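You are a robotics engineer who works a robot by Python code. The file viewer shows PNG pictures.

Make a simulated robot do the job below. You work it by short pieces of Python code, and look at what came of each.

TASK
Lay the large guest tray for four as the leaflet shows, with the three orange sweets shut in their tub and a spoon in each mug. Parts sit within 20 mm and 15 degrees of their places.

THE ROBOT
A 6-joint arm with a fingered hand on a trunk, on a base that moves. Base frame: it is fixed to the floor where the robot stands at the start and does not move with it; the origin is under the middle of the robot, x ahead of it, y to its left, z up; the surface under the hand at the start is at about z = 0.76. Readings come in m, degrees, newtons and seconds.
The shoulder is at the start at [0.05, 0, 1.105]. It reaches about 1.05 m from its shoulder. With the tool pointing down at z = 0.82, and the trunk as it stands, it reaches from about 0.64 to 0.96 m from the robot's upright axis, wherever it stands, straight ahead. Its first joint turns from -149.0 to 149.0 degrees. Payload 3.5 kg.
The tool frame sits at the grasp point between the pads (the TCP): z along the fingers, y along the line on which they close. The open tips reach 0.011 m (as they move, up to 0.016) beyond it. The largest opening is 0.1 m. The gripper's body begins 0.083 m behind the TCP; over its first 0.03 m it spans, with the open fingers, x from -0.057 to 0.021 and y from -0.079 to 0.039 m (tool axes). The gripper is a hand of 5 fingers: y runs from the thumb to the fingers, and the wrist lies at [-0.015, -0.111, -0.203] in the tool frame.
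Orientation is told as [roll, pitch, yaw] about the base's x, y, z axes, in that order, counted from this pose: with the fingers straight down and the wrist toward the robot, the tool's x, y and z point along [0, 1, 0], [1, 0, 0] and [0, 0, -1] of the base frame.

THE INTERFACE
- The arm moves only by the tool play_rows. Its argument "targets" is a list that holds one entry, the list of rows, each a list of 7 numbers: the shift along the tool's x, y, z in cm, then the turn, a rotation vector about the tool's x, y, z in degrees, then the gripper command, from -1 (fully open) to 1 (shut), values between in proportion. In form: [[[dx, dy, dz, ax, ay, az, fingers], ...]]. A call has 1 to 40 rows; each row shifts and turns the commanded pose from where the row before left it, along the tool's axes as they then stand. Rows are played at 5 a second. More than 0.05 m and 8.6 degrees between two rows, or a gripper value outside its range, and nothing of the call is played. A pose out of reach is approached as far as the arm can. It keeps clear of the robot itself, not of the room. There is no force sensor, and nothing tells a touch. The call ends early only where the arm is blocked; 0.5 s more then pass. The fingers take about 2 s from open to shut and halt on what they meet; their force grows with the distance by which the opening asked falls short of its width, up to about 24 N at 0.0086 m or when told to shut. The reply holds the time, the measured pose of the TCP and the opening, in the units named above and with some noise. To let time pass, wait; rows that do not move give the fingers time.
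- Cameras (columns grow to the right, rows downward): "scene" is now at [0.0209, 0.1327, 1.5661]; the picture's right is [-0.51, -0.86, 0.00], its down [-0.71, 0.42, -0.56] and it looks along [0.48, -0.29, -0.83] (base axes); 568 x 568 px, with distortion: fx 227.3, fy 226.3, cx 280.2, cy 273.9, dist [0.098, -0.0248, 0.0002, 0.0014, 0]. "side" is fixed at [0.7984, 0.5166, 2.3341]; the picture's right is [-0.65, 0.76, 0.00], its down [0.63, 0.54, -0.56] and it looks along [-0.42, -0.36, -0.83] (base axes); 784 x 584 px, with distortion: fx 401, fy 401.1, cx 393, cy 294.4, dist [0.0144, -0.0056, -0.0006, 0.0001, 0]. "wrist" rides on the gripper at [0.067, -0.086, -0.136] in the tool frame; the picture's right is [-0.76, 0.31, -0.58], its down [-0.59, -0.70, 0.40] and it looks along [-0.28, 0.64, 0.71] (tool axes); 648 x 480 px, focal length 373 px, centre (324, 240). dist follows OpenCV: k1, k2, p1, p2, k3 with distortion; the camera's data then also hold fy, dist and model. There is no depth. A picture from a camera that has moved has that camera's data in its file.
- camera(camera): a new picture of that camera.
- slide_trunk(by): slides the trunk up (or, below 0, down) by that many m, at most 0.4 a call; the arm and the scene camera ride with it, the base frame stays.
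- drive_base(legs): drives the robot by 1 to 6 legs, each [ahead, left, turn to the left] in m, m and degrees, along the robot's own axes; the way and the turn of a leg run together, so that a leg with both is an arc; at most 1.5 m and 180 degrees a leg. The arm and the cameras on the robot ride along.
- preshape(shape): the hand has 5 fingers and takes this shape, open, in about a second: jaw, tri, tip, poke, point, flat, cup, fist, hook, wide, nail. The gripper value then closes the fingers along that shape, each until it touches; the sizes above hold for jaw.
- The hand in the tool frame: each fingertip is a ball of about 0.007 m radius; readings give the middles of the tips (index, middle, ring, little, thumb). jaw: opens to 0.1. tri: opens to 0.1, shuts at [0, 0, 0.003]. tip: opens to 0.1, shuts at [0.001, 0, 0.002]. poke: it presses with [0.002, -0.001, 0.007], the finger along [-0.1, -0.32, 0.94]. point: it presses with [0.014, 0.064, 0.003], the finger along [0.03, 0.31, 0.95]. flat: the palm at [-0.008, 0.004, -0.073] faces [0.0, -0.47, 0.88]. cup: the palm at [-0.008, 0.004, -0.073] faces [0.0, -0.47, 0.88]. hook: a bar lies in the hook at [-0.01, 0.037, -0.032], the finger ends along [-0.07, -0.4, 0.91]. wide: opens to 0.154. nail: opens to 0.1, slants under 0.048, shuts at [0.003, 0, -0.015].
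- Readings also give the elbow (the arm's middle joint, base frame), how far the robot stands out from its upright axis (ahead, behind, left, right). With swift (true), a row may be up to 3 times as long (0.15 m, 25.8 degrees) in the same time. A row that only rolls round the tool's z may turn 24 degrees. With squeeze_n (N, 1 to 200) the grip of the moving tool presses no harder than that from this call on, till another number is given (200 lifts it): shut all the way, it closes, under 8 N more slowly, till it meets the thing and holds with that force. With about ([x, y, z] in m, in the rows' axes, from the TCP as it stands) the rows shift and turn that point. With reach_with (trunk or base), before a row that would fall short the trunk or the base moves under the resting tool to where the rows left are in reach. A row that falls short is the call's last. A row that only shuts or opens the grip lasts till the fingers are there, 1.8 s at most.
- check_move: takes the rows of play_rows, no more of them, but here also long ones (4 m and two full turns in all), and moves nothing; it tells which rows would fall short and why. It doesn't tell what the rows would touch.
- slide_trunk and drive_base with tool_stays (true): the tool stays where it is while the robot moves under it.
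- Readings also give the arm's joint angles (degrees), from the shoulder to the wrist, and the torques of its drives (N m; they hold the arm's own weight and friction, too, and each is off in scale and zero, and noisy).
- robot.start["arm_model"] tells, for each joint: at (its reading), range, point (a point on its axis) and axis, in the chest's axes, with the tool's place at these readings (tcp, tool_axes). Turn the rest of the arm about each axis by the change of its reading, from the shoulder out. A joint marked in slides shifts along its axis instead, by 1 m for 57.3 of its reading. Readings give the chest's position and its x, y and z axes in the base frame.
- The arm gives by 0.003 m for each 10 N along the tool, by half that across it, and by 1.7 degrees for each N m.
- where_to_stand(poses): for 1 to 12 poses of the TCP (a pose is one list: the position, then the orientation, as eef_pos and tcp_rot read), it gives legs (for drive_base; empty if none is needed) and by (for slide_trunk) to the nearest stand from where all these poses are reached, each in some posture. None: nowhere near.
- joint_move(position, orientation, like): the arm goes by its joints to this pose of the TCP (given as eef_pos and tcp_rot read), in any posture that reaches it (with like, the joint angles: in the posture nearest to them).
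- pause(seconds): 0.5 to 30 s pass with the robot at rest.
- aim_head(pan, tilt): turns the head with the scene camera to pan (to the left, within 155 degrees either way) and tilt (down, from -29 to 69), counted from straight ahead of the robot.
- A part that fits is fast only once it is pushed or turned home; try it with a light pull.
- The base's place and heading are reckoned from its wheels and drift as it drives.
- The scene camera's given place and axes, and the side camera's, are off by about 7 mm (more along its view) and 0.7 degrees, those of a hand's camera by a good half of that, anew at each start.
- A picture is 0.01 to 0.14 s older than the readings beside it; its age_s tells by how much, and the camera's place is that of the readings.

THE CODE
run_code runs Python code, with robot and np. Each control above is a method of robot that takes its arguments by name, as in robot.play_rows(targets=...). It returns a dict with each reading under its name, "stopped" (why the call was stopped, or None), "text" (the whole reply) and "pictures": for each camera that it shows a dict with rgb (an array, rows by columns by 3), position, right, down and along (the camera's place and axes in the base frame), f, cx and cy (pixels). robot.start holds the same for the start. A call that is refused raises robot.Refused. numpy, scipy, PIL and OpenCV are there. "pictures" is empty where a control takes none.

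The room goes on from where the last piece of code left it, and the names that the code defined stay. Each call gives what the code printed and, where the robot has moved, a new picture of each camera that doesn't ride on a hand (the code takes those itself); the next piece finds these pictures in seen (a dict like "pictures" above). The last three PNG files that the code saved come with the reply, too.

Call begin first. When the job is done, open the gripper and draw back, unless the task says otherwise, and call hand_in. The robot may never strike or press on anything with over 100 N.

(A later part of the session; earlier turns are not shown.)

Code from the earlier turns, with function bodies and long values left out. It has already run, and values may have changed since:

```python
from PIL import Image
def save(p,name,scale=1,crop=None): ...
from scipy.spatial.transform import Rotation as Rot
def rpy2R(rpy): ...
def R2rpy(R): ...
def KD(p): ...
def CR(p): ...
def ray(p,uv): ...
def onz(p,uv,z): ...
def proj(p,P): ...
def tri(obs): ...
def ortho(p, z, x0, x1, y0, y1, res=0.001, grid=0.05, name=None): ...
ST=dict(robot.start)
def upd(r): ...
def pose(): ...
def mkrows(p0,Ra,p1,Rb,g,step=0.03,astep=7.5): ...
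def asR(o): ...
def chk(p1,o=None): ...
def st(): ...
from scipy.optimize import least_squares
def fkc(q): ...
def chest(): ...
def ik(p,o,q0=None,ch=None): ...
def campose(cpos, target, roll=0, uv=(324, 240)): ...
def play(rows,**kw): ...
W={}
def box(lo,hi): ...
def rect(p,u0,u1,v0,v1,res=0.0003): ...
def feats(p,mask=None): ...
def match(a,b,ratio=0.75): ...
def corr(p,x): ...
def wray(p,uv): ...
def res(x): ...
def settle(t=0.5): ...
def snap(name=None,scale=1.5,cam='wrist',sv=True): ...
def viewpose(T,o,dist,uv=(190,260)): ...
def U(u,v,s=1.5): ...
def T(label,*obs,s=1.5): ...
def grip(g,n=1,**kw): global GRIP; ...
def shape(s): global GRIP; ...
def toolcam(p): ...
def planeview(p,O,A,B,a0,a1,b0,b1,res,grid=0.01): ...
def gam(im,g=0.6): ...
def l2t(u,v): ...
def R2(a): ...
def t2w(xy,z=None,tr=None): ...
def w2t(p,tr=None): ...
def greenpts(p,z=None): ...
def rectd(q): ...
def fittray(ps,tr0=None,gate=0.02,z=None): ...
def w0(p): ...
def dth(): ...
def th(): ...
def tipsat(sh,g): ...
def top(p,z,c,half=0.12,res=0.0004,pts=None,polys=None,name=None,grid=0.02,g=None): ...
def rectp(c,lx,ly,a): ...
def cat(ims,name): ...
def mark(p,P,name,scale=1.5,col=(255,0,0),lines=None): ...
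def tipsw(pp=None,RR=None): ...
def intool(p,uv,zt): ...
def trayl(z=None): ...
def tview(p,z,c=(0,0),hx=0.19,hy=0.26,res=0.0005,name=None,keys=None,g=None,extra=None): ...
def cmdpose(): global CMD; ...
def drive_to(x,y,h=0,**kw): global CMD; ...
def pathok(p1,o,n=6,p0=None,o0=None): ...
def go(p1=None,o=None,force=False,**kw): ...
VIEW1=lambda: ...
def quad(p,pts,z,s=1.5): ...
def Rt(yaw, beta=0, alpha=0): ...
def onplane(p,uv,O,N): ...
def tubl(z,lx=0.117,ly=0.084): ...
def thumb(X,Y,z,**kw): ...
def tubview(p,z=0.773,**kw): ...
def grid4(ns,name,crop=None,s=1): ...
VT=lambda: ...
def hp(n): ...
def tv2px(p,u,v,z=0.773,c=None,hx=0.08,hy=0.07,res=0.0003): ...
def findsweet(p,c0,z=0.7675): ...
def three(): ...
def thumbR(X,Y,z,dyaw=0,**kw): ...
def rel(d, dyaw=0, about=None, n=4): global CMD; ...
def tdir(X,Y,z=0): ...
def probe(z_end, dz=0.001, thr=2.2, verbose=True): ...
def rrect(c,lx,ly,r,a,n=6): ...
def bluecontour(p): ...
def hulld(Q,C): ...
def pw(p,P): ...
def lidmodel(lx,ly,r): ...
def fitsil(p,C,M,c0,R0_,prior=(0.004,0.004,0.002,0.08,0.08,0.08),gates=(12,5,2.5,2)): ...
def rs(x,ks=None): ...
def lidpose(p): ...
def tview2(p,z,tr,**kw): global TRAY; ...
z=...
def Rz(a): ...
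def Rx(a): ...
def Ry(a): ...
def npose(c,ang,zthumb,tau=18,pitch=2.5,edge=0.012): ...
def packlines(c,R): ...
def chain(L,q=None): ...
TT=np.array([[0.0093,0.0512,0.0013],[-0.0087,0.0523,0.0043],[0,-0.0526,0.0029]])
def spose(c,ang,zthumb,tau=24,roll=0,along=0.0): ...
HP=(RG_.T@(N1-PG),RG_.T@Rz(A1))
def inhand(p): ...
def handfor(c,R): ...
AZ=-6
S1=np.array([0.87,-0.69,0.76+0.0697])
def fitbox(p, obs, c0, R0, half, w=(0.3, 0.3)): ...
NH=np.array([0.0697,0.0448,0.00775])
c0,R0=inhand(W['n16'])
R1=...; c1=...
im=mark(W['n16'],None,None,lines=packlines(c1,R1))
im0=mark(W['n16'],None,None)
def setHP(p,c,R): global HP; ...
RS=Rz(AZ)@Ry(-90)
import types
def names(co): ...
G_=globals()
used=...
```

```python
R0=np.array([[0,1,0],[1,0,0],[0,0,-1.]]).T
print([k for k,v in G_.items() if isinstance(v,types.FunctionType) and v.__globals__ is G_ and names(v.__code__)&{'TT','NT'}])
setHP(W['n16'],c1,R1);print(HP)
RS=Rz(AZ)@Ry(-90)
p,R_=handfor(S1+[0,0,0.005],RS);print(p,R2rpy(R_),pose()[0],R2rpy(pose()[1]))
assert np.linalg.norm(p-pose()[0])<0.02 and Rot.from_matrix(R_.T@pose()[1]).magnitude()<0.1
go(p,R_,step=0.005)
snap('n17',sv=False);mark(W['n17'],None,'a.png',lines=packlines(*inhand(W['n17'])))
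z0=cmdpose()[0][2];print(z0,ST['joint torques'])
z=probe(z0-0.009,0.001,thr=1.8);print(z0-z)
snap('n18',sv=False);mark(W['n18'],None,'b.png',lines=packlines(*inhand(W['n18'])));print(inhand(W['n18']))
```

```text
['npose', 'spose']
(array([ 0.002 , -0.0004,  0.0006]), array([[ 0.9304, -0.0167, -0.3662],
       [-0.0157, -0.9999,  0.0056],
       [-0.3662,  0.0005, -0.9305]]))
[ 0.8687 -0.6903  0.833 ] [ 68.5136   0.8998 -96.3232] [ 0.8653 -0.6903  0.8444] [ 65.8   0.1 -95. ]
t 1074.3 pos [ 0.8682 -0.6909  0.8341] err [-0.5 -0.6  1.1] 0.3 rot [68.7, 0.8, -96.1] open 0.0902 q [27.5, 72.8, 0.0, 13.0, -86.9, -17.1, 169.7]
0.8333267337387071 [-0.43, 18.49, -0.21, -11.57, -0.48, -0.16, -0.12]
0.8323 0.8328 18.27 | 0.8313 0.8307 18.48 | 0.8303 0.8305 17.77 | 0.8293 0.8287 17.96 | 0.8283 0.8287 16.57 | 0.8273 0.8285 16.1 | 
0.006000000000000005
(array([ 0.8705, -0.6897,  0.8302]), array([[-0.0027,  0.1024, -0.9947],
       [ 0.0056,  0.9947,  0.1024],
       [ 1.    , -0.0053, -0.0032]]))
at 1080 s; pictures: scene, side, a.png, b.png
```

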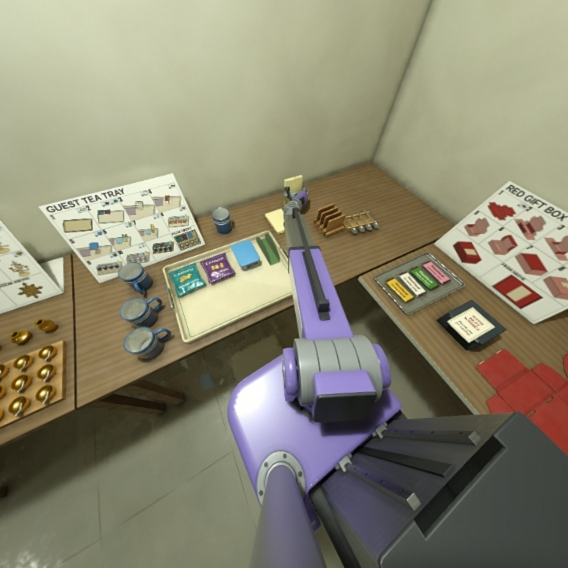

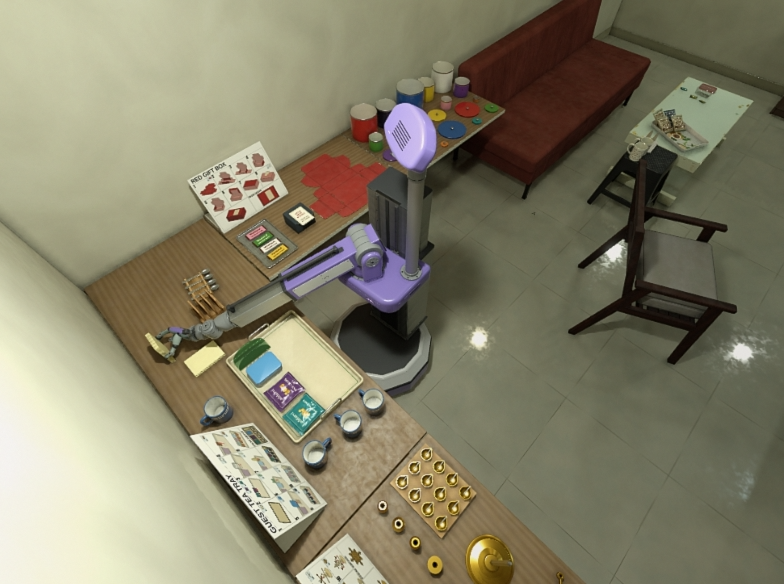

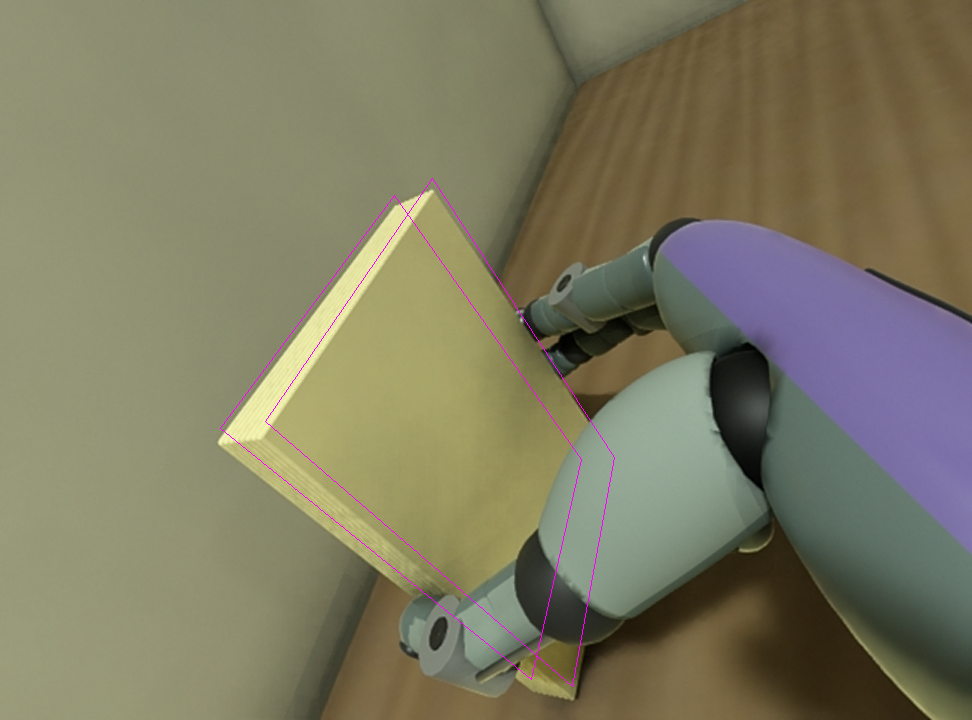

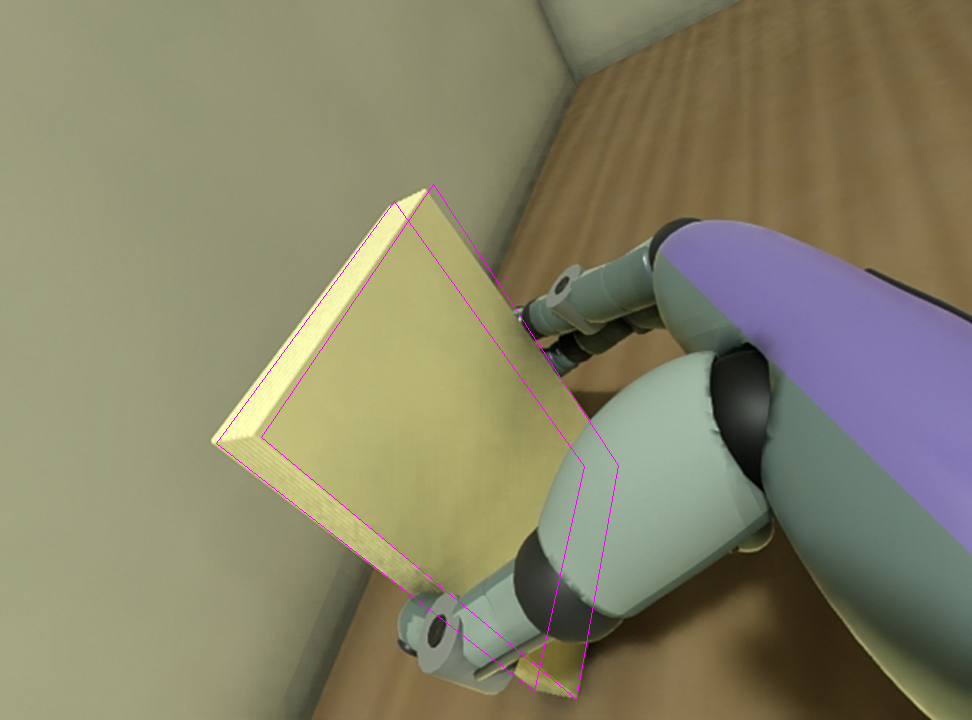

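```python
rel([0,0,0.0007],n=1)
grip(-0.82,n=2,squeeze_n=3);grip(-1,n=2,squeeze_n=200);st();snap('n19',sv=False)
u=np.r_[R2(np.radians(AZ))@[1,0],0]
p,R_=cmdpose();go(p-u*0.03+[0,0,0.012],R_,step=0.006);go(p-u*0.05+[0,0,0.07],R_,step=0.015)
snap('n20',sv=False);mark(W['n20'],None,'a.png',lines=packlines(S1,RS))
```

```text
t 1083.9 pos [0.8692, -0.6895, 0.8281] rot [68.7, 0.8, -96.1] open 0.1 q [27.5, 72.4, 0.0, 13.1, -88.3, -17.1, 171.2] base [0.0332, -0.2531, 0.6] trunk [-0.6, 0.11]
t 1086.0 pos [ 0.8391 -0.6874  0.8387] err [ 0.4 -0.1 -1.3] 0.2 rot [68.7, 0.8, -96.1] open 0.1 q [28.5, 72.6, 0.0, 11.4, -87.7, -16.1, 170.2]
t 1087.9 pos [ 0.818  -0.6848  0.898 ] err [-0.8  0.4 -0. ] 0.2 rot [68.7, 0.7, -96.2] open 0.1 q [29.1, 77.0, 0.0, 9.5, -72.5, -16.4, 154.2]
at 1088 s; pictures: scene, side, a.png
```

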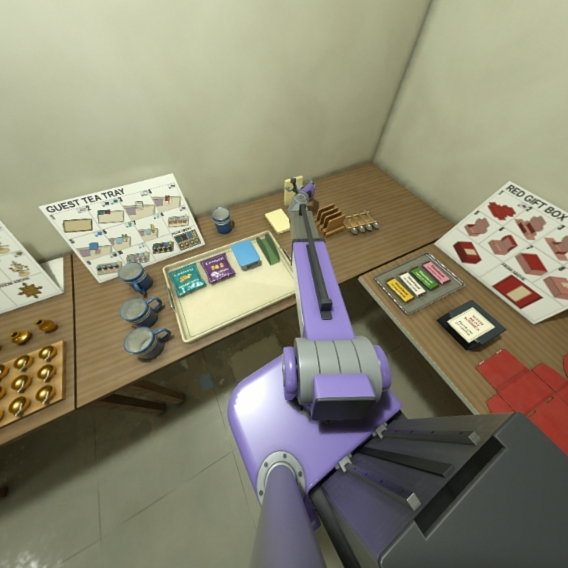

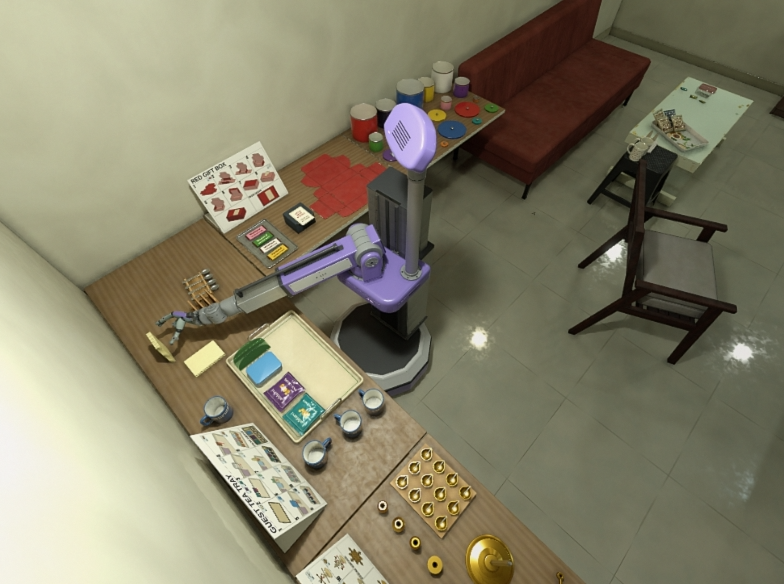

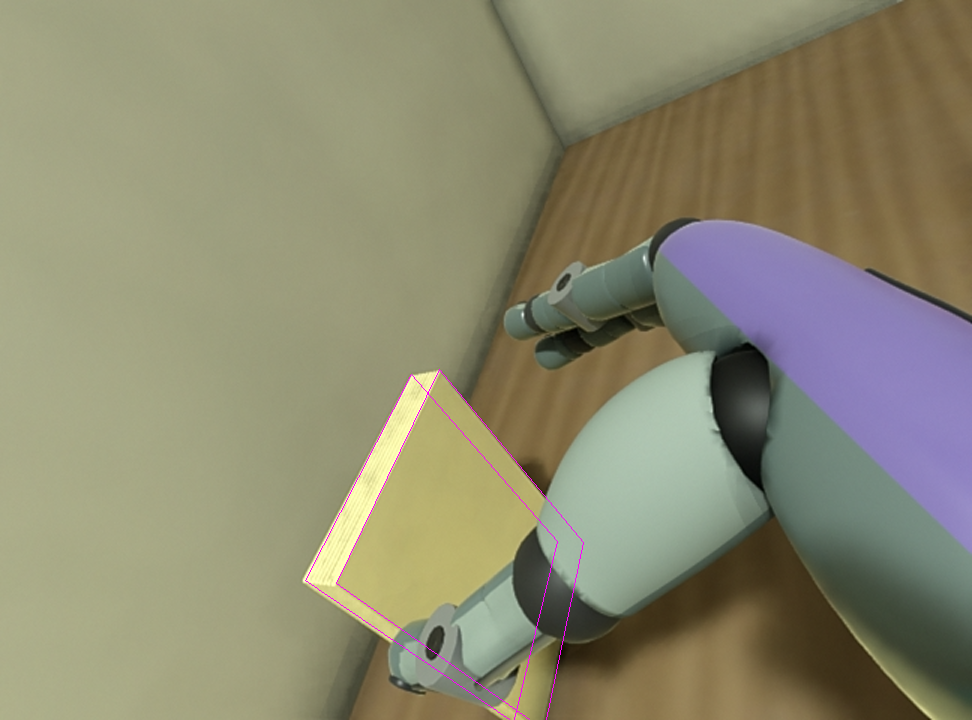

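```python
N2=np.array([0.7785,-0.5553,0.7677]);A2=-3.9
pg,Rg=spose(N2,A2,0.7705,tau=25,roll=-0.3,along=0.006);print(pg,(pg+TT@Rg.T).round(4))
way=[([0.78,-0.60,0.93],Rt(-95,45)),([0.775,-0.555,0.88],Rt(-94,0)),(pg+[0,0,0.06],Rg),(pg+[0,0,0.024],Rg)]
chain([pose()]+way+[(pg,Rg)])
for p,R_ in way: go(p,R_)
snap('n21',sv=False)
mark(W['n21'],tipsw(),'a.png',lines=packlines(N2,Rz(A2))+packlines(S1,RS));print(tipsw().round(4))
```

```text
[ 0.7857 -0.5562  0.7734] [[ 0.7901 -0.6078  0.7686]
 [ 0.7724 -0.6077  0.7735]
 [ 0.788  -0.5037  0.7705]]
[ 0.818 -0.685  0.898] [ 29.  77.   0.  10. -73. -16. 154.] 0.0 wrist [ 0.636 -0.554  0.959] cam [ 0.726 -0.584  1.013]
[ 0.78 -0.6   0.93] [ 22.  86.   0.   7. -39. -41. 108.] 0.0 wrist [ 0.636 -0.476  1.063] cam [ 0.741 -0.505  1.076]
[ 0.775 -0.555  0.88 ] [ 16.  88.   0.  13. -37. -82.  82.] 0.0 wrist [ 0.768 -0.443  1.083] cam [ 0.851 -0.469  1.017]
[ 0.786 -0.556  0.833] [ 15.  84.   0.  19. -42. -99.  70.] 0.0 wrist [ 0.865 -0.449  1.023] cam [ 0.912 -0.473  0.927]
[ 0.786 -0.556  0.797] [ 15.  82.   0.  19. -41. -97.  72.] 0.22 wrist [ 0.865 -0.449  0.987] cam [ 0.912 -0.473  0.891]
[ 0.786 -0.556  0.773] [ 15.  80.   0.  19. -41. -95.  73.] 0.52 wrist [ 0.865 -0.449  0.963] cam [ 0.912 -0.473  0.867]
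t 1089.6 pos [ 0.7789 -0.6006  0.9309] err [-1.1 -0.6  0.9] 0.3 rot [44.8, 0.0, -95.2] open 0.1 q [22.6, 86.2, 0.0, 6.7, -38.6, -41.5, 107.9]
t 1091.7 pos [ 0.7751 -0.5525  0.8793] err [ 0.1  2.5 -0.7] 0.3 rot [-0.1, 0.2, -94.2] open 0.1 q [15.9, 88.3, 0.0, 13.2, -36.5, -82.0, 82.0]
t 1093.5 pos [ 0.7871 -0.5567  0.8349] err [ 1.4 -0.5  1.5] 0.4 rot [-24.6, -0.3, -94.1] open 0.1 q [14.6, 84.4, 0.0, 18.7, -41.4, -98.6, 70.5]
t 1095.1 pos [ 0.7867 -0.5561  0.7986] err [1.  0.1 1.2] 0.2 rot [-25.1, -0.2, -93.8] open 0.1 q [14.6, 81.8, 0.0, 19.1, -41.2, -96.8, 71.8]
[[ 0.7915 -0.6126  0.7957]
 [ 0.7731 -0.6123  0.7993]
 [ 0.784  -0.5387  0.8459]
 [ 0.7786 -0.5393  0.857 ]
 [ 0.7888 -0.498   0.796 ]]
at 1095 s; pictures: scene, side, a.png
```

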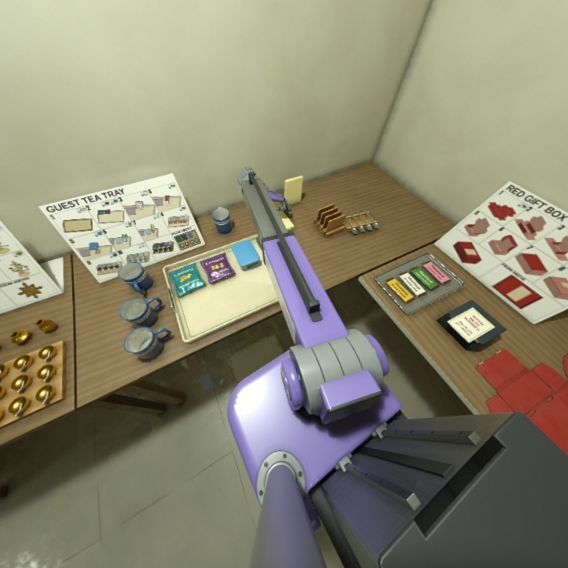

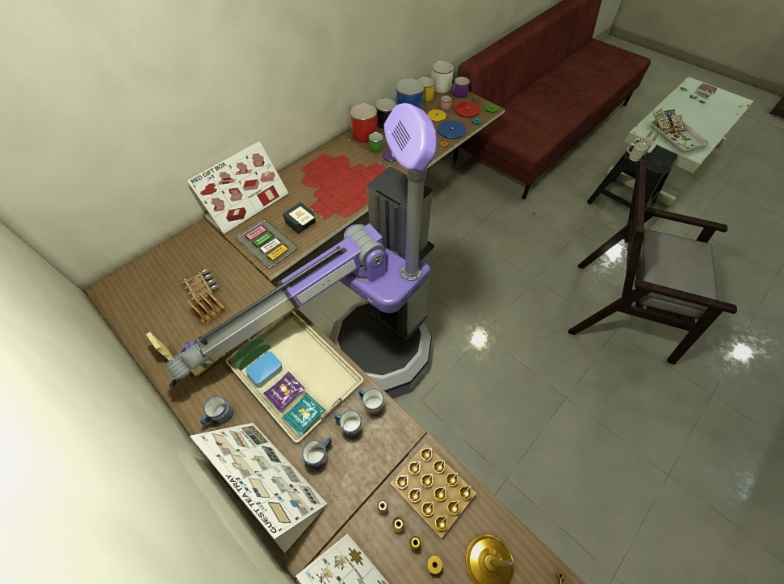

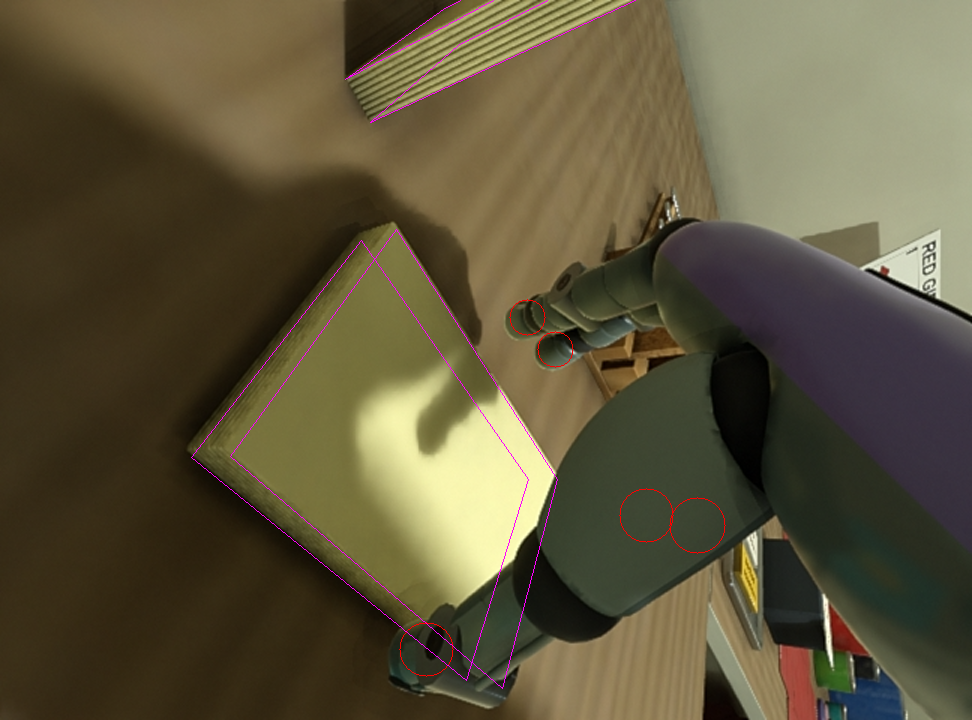

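```python
N2=np.array([0.780,-0.5563,0.7677])
pg,Rg=spose(N2,A2,0.7703,tau=24,roll=-0.2,along=0.001);print(pg,(pg+TT@Rg.T).round(4),ik(pg,Rg))
go(pg+[0,0,0.008],Rg,step=0.006);go(pg,Rg,step=0.004);print(tipsw().round(4))
grip(-0.6,n=3,squeeze_n=8);st();print(tipsw().round(4))
snap('n22',sv=False);setHP(W['n22'],N2,Rz(A2))
rel([0,0,0.012],n=4);st();snap('n23',sv=False)
mark(W['n22'],None,'a.png',lines=packlines(*inhand(W['n22'])))
mark(W['n23'],None,'b.png',lines=packlines(*inhand(W['n23'])))
```

```text
[ 0.7821 -0.5569  0.7731] [[ 0.7866 -0.6085  0.7683]
 [ 0.7689 -0.6084  0.7729]
 [ 0.7845 -0.5043  0.7703]] (array([ 14.708 ,  80.1011,   0.    ,  18.8886, -40.9408, -94.7557,  73.5791]), np.float64(2.9972308721272816e-14))
t 1096.6 pos [ 0.781  -0.557   0.7797] err [-1.1 -0.1 -1.4] 0.2 rot [-24.1, -0.1, -93.8] open 0.1 q [14.8, 80.6, 0.0, 18.9, -40.9, -95.2, 73.0]
t 1097.8 pos [ 0.7826 -0.5568  0.7725] err [ 0.5  0.1 -0.6] 0.2 rot [-24.2, -0.1, -93.9] open 0.1 q [14.8, 80.0, 0.0, 19.0, -40.9, -94.7, 73.3]
[[ 0.7873 -0.6134  0.7696]
 [ 0.7689 -0.613   0.773 ]
 [ 0.7791 -0.5394  0.8197]
 [ 0.7736 -0.54    0.8307]
 [ 0.7848 -0.4987  0.77  ]]
t 1100.2 pos [0.7826, -0.5567, 0.7726] rot [-24.2, 0.0, -93.9] open 0.0913 q [14.8, 80.0, 0.0, 19.0, -40.8, -94.8, 73.3] base [0.0332, -0.2531, 0.6] trunk [-0.6, 0.11]
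[[ 0.787  -0.6084  0.7678]
 [ 0.7693 -0.605   0.7718]
 [ 0.7862 -0.537   0.8323]
 [ 0.7803 -0.539   0.8434]
 [ 0.7847 -0.5058  0.7696]]
t 1101.9 pos [0.7822, -0.5567, 0.7857] rot [-24.2, -0.1, -93.9] open 0.0913 q [14.7, 81.0, 0.0, 18.8, -40.9, -95.5, 72.8] base [0.0332, -0.2531, 0.6] trunk [-0.6, 0.11]
at 1102 s; pictures: scene, side, a.png, b.png
```

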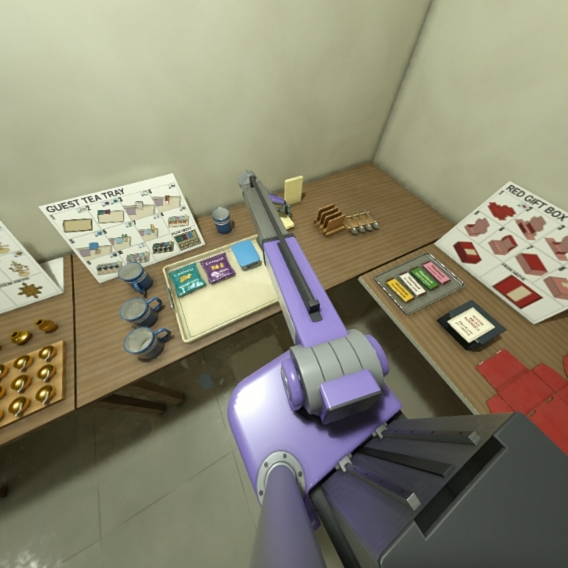

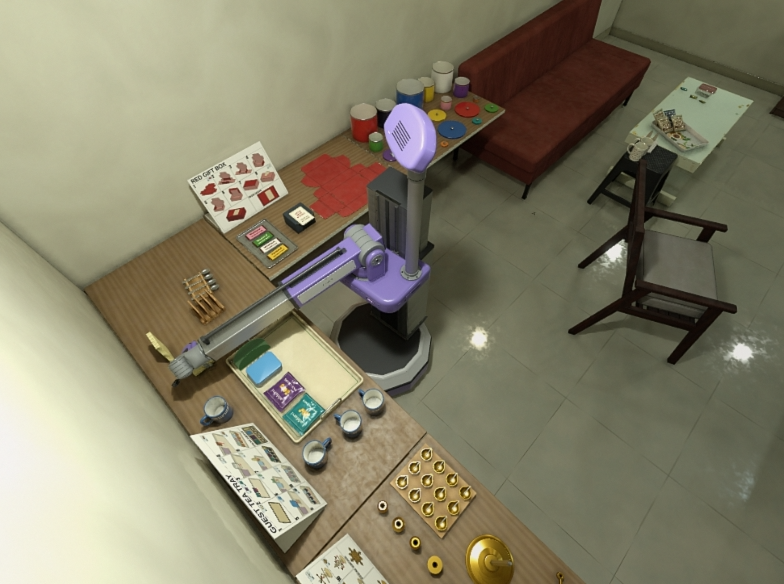

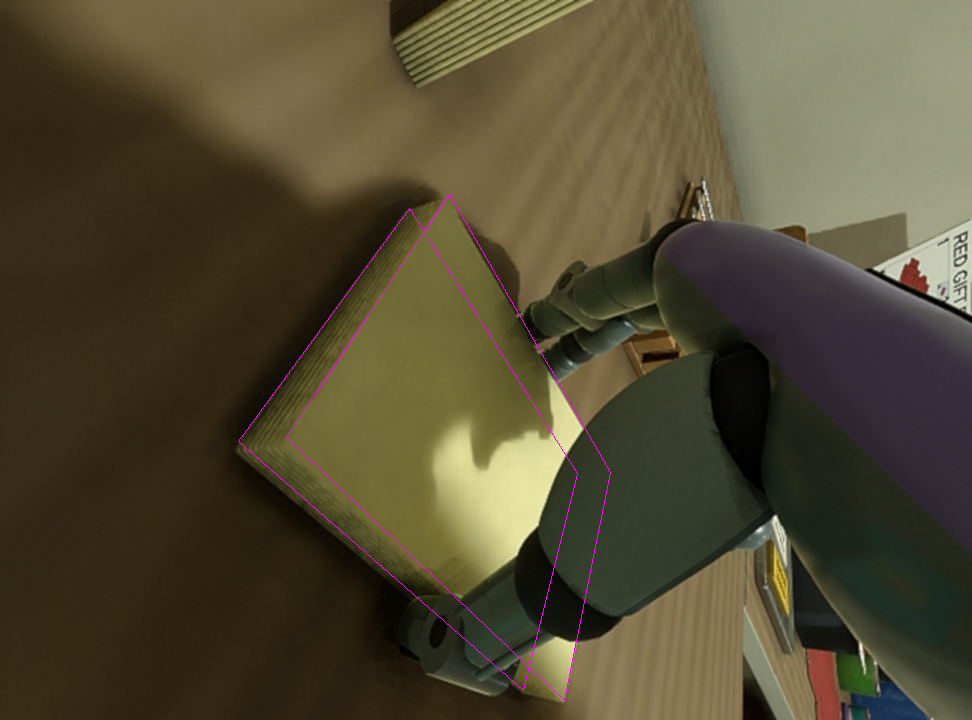

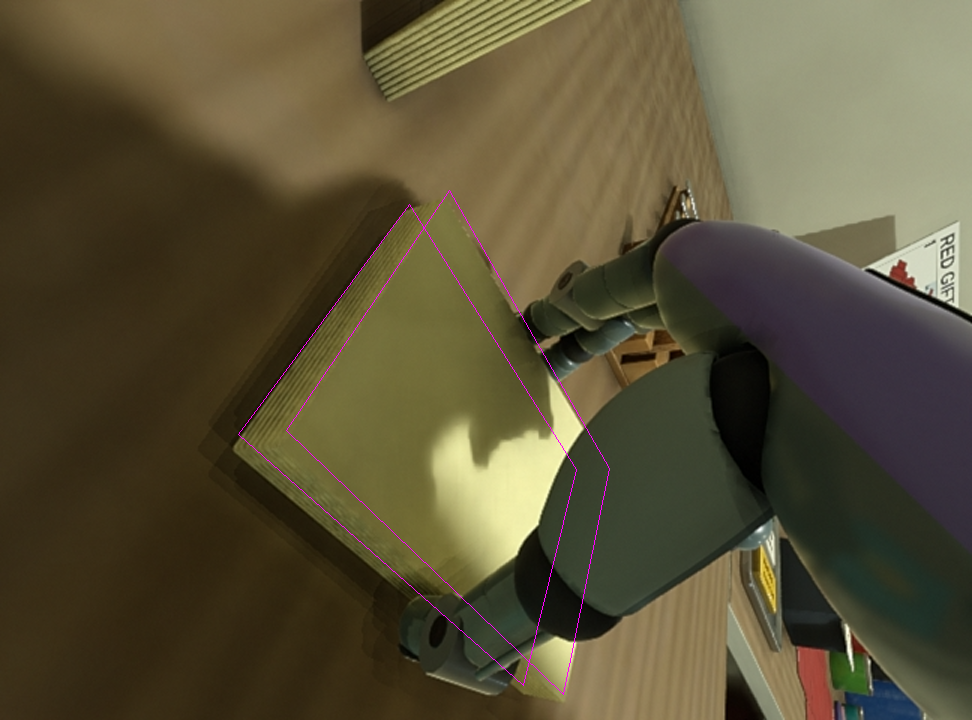

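```python
S2=S1-u*0.0195
way=[handfor([0.775,-0.555,0.87],Rz(A2)),handfor([0.78,-0.58,0.90],Rz(AZ)@Ry(-45)),handfor([0.80,-0.62,0.89],RS),handfor(S2-u*0.03+[0,0,0.02],RS)]
chain([pose()]+way+[handfor(S2,RS)])
for p,R_ in way: go(p,R_,step=0.015,astep=4)
snap('n24',sv=False);mark(W['n24'],None,'a.png',lines=packlines(*inhand(W['n24']))[:1])
Image.fromarray(mark(W['n24'],None,None)[150:720,150:650]).resize((1000,1140),Image.BICUBIC).save('b.png')
```

```text
[ 0.782 -0.557  0.786] [ 15.  81.   0.  19. -41. -96.  73.] 0.0 wrist [ 0.859 -0.45   0.977] cam [ 0.907 -0.473  0.882]
[ 0.778 -0.555  0.875] [  15.   87.    0.   18.  -41. -100.   69.] 0.0 wrist [ 0.855 -0.449  1.066] cam [ 0.903 -0.472  0.971]
[ 0.778 -0.58   0.905] [ 19.  89.   0.  10. -36. -65.  93.] 0.0 wrist [ 0.704 -0.461  1.09 ] cam [ 0.804 -0.491  1.058]
[ 0.795 -0.62   0.893] [ 24.  76.   0.   7. -73. -22. 154.] 0.0 wrist [ 0.616 -0.489  0.962] cam [ 0.709 -0.519  1.012]
[ 0.816 -0.685  0.852] [ 29.  74.   0.  10. -77. -17. 157.] 0.0 wrist [ 0.637 -0.554  0.922] cam [ 0.73  -0.584  0.972]
[ 0.846 -0.688  0.832] [ 28.  73.   0.  12. -81. -17. 161.] 0.0 wrist [ 0.667 -0.557  0.902] cam [ 0.76  -0.587  0.952]
t 1104.5 pos [ 0.7757 -0.5547  0.8757] err [-1.9  0.7  0.8] 0.1 rot [-24.2, -0.1, -93.9] open 0.0913 q [14.8, 87.3, 0.0, 18.0, -41.5, -100.3, 68.5]
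t 1107.9 pos [ 0.7778 -0.579   0.9068] err [-0.6  1.1  1.5] 0.4 rot [21.0, 0.2, -95.7] open 0.0899 q [19.1, 88.8, 0.0, 9.9, -35.3, -64.6, 92.8]
t 1111.2 pos [ 0.7958 -0.6212  0.892 ] err [ 0.7 -1.5 -0.6] 0.2 rot [65.7, -0.2, -96.1] open 0.0894 q [24.4, 76.3, 0.0, 6.8, -72.6, -21.5, 153.7]
t 1114.0 pos [ 0.8175 -0.6848  0.8525] err [ 1.6 -0.3  0.2] 0.3 rot [65.7, -0.3, -96.1] open 0.0902 q [29.0, 73.8, 0.0, 10.0, -77.2, -16.6, 157.2]
at 1114 s; pictures: scene, side, a.png, b.png
```

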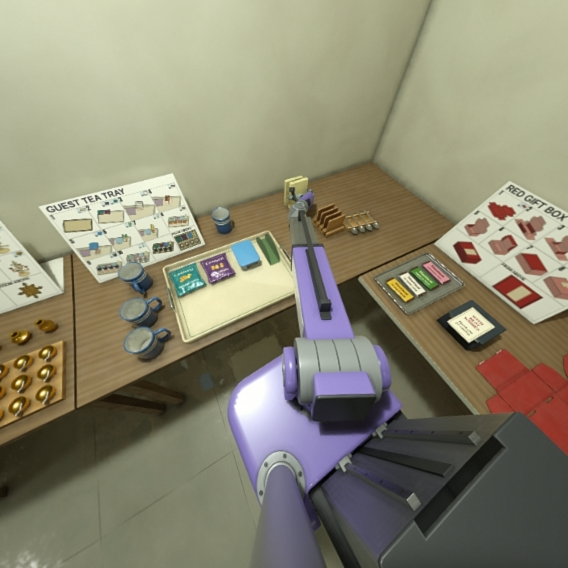

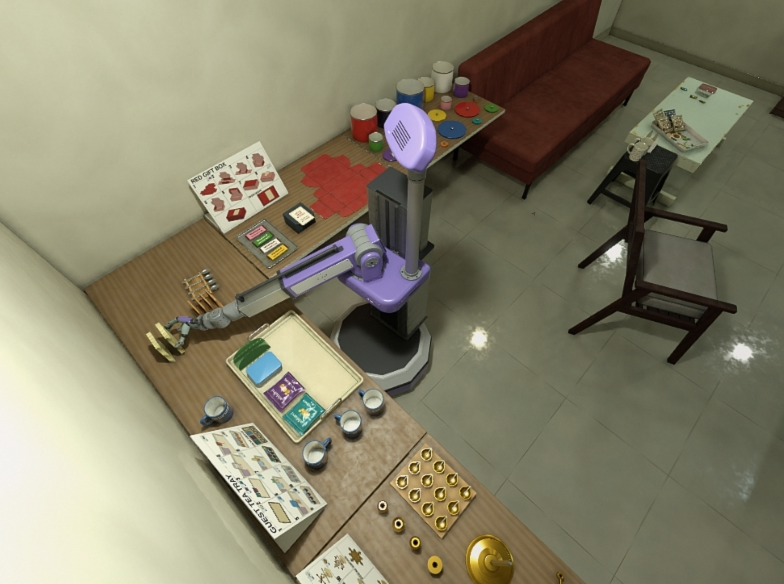

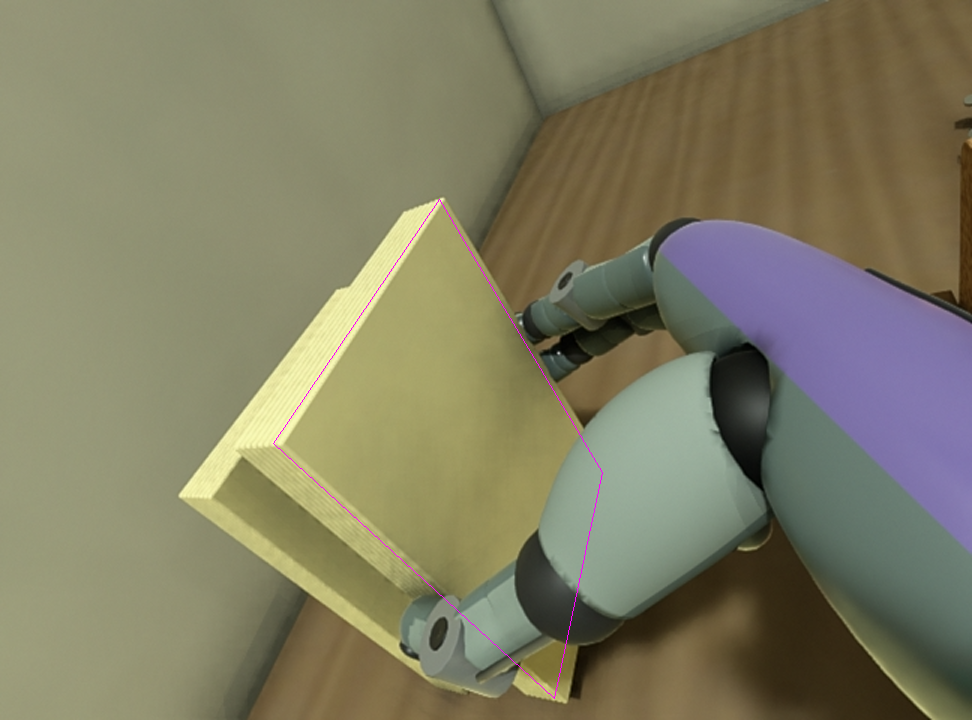

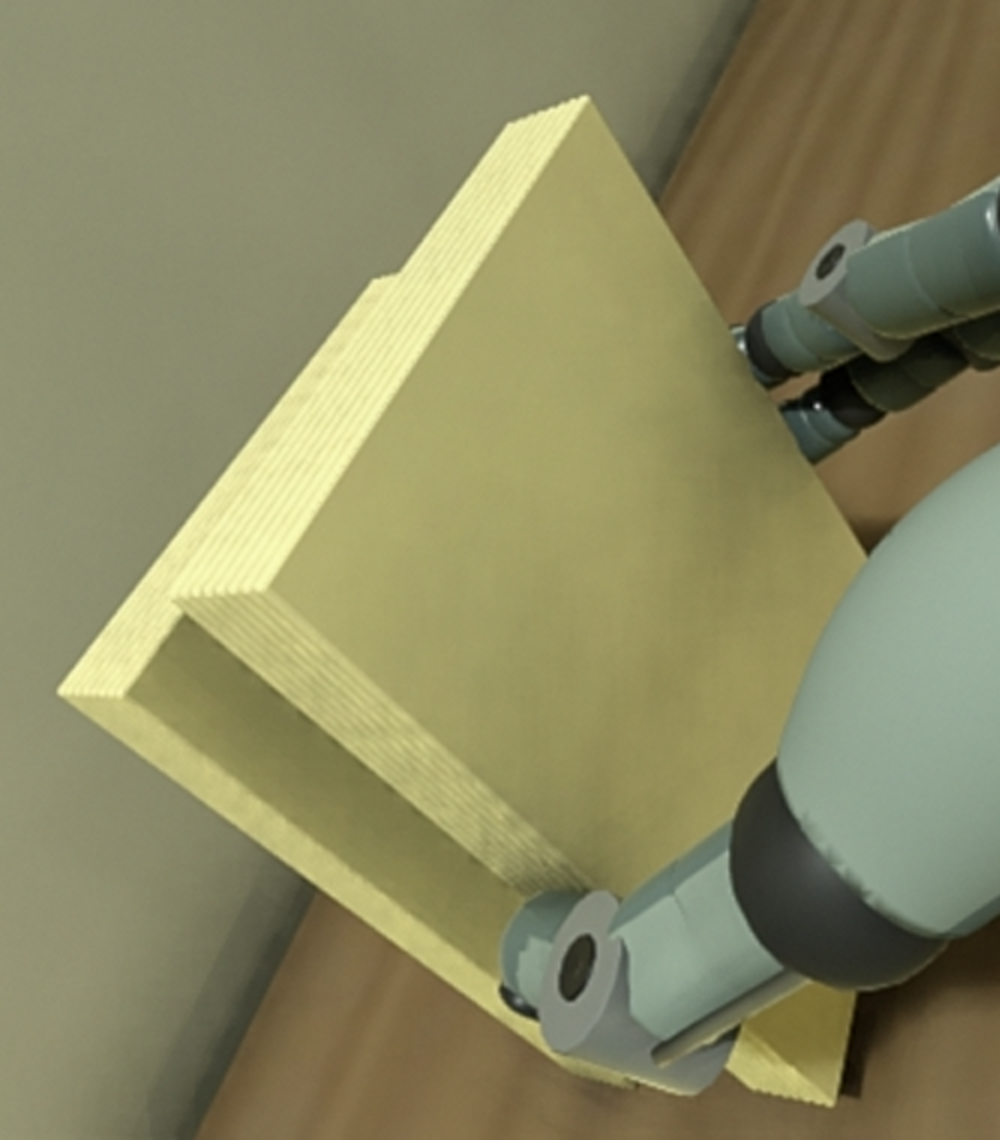

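```python
Z2=lambda u_,v_:(150+(u_+0.5)/2-0.5,150+(v_+0.5)/2-0.5)
ca,Ra_=inhand(W['n24'])
ca,Ra_=fitbox(W['n24'],[((1,-1,1),Z2(588,95)),((1,-1,-1),Z2(506,125)),((1,1,1),Z2(268,591)),((1,1,-1),Z2(172,600)),((-1,1,1),Z2(835,1105))],ca,Ra_,NH)
cb,Rb_=fitbox(W['n24'],[((1,-1,-1),Z2(372,280)),((1,1,1),Z2(126,697)),((1,1,-1),Z2(57,693))],S1,RS,NH,w=(0.5,3))
setHP(W['n24'],ca,Ra_);print(ca,cb)
S1f=cb.copy();S1f[2]=S1[2];S2=S1f-u*0.0195
p,R_=handfor(S2-u*0.005+[0,0,0.005],RS);print(p,R2rpy(R_),ik(handfor(S2,RS)[0],R_))
go(p,R_,step=0.005)
snap('n25',sv=False)
Image.fromarray(mark(W['n25'],None,None)[150:720,150:650]).resize((1000,1140),Image.BICUBIC).save('b.png')
```

```text
shift mm [-3.4  1.   0. ] turn [-0.1  0.4  1.1] res [-0.2  0.2  0.3  0.   0.2  0.  -0.3 -0.1 -0.  -0.2]
shift mm [-1.3  0.2  0.2] turn [-0.1 -0.1 -0. ] res [-0.   0.4 -0.7 -0.5  0.7  0.3]
[ 0.819  -0.6841  0.8499] [ 0.8687 -0.6898  0.8299]
[ 0.8428 -0.6878  0.8373] [ 66.1393   0.1552 -97.1314] (array([ 27.5891,  72.9008,   0.    ,  11.9919, -81.4869, -18.6444, 162.7719]), np.float64(2.8855278590364042e-12))
t 1116.3 pos [ 0.8435 -0.6878  0.8379] err [0.7 0.  0.6] 0.3 rot [66.4, 0.3, -97.1] open 0.0902 q [27.9, 73.2, 0.0, 11.7, -80.6, -18.3, 161.9]
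at 1116 s; pictures: scene, side, b.png
```

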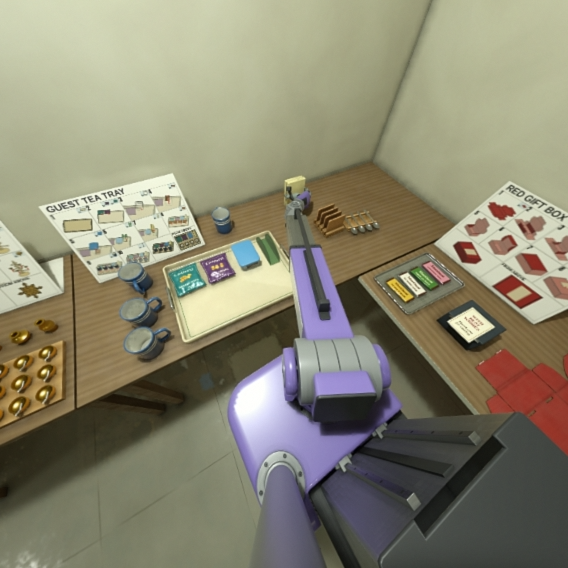

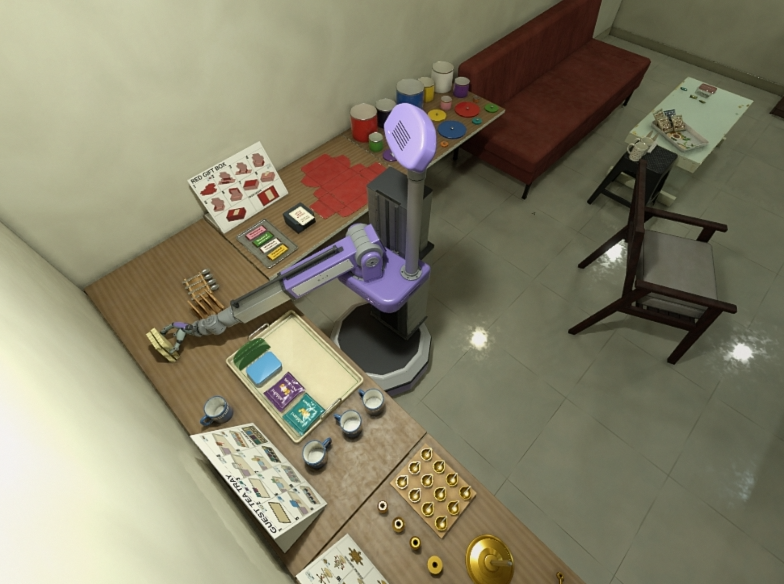

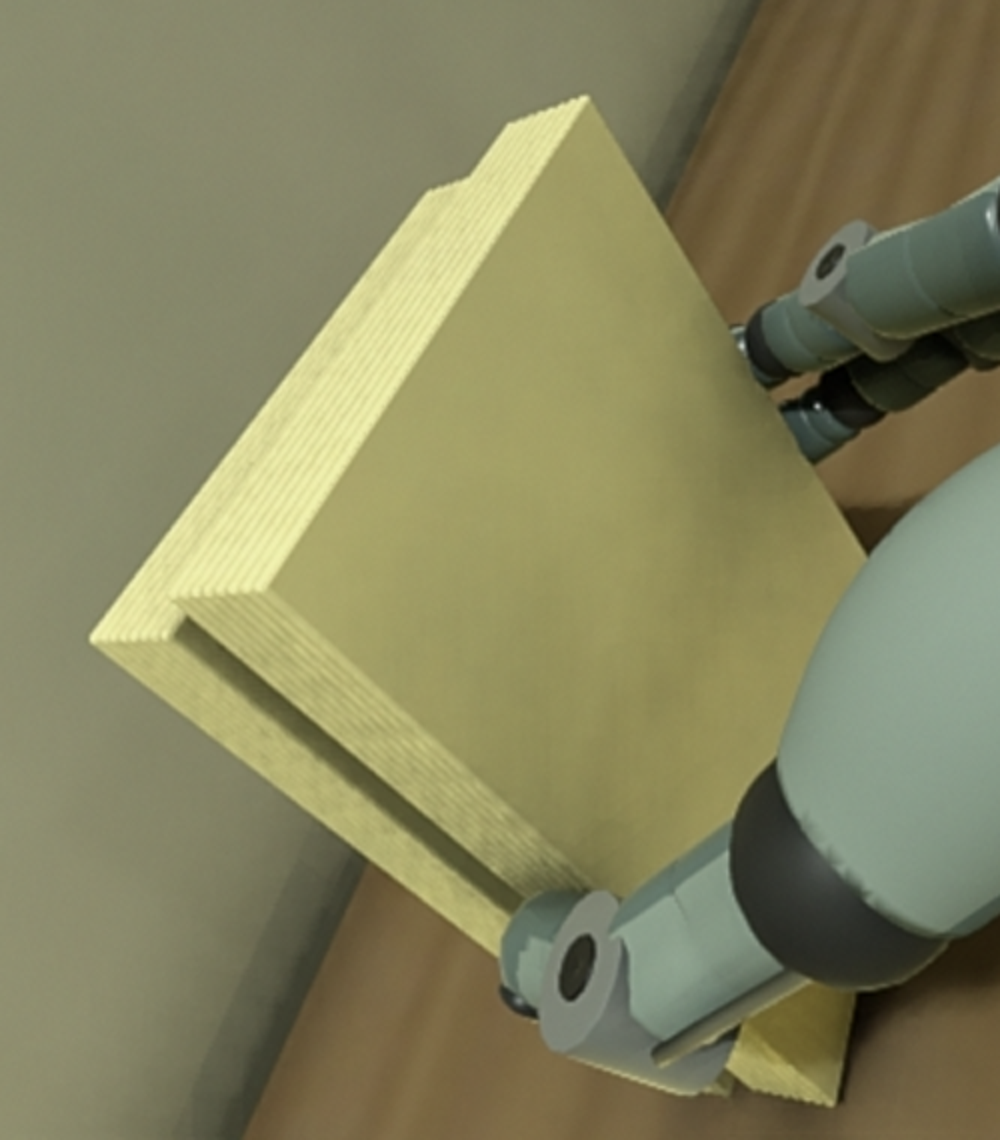

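```python
ca,Ra_=inhand(W['n25'])
ca,Ra_=fitbox(W['n25'],[((1,-1,1),Z2(588,95)),((1,-1,-1),Z2(506,125)),((1,1,1),Z2(268,591)),((1,1,-1),Z2(172,600)),((-1,1,1),Z2(835,1105))],ca,Ra_,NH)
cb,Rb_=fitbox(W['n25'],[((1,-1,-1),Z2(428,191)),((1,1,1),Z2(168,640)),((1,1,-1),Z2(90,640)),((-1,1,1),Z2(729,1097))],S1f,RS,NH,w=(0.5,3))
d=(cb-ca)@Rz(AZ);print(d,Ra_.round(3))
mv=Rz(AZ)@np.array([d[0]-0.0155-0.0035,d[1],0]);print(mv)
assert np.linalg.norm(mv)<0.009
rel(mv+[0,0,-0.002],n=4)
z0=cmdpose()[0][2];print(z0,ST['joint torques'])
z=probe(z0-0.007,0.001,thr=1.3);print(z0-z)
snap('n26',sv=False)
Image.fromarray(mark(W['n26'],None,None)[150:720,150:650]).resize((1000,1140),Image.BICUBIC).save('b.png')
```

```text
shift mm [ 1.2  0.2 -0.8] turn [-0.2  0.1  0.1] res [-0.2  0.1  0.3 -0.1  0.3  0.  -0.4 -0.   0.1 -0. ]
shift mm [-0.3  0.9 -1. ] turn [ 0.1 -0.2 -0.2] res [-0.5  0.3  0.3 -0.8 -0.3  0.6  0.5 -0.1]
[ 0.0223  0.0005 -0.0058] [[-0.002  0.102 -0.995]
 [ 0.001  0.995  0.102]
 [ 1.    -0.001 -0.002]]
[0.0033 0.0001 0.    ]
0.8354618221142786 [-0.65, 17.8, -0.11, -11.33, -0.51, 0.02, -0.08]
0.8345 0.8339 18.21 | 0.8335 0.8339 17.68 | 0.8325 0.8333 18.09 | 0.8315 0.8327 17.02 | 0.8305 0.8323 15.95 | 
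0.0050000000000000044
at 1123 s; pictures: scene, side, b.png
```

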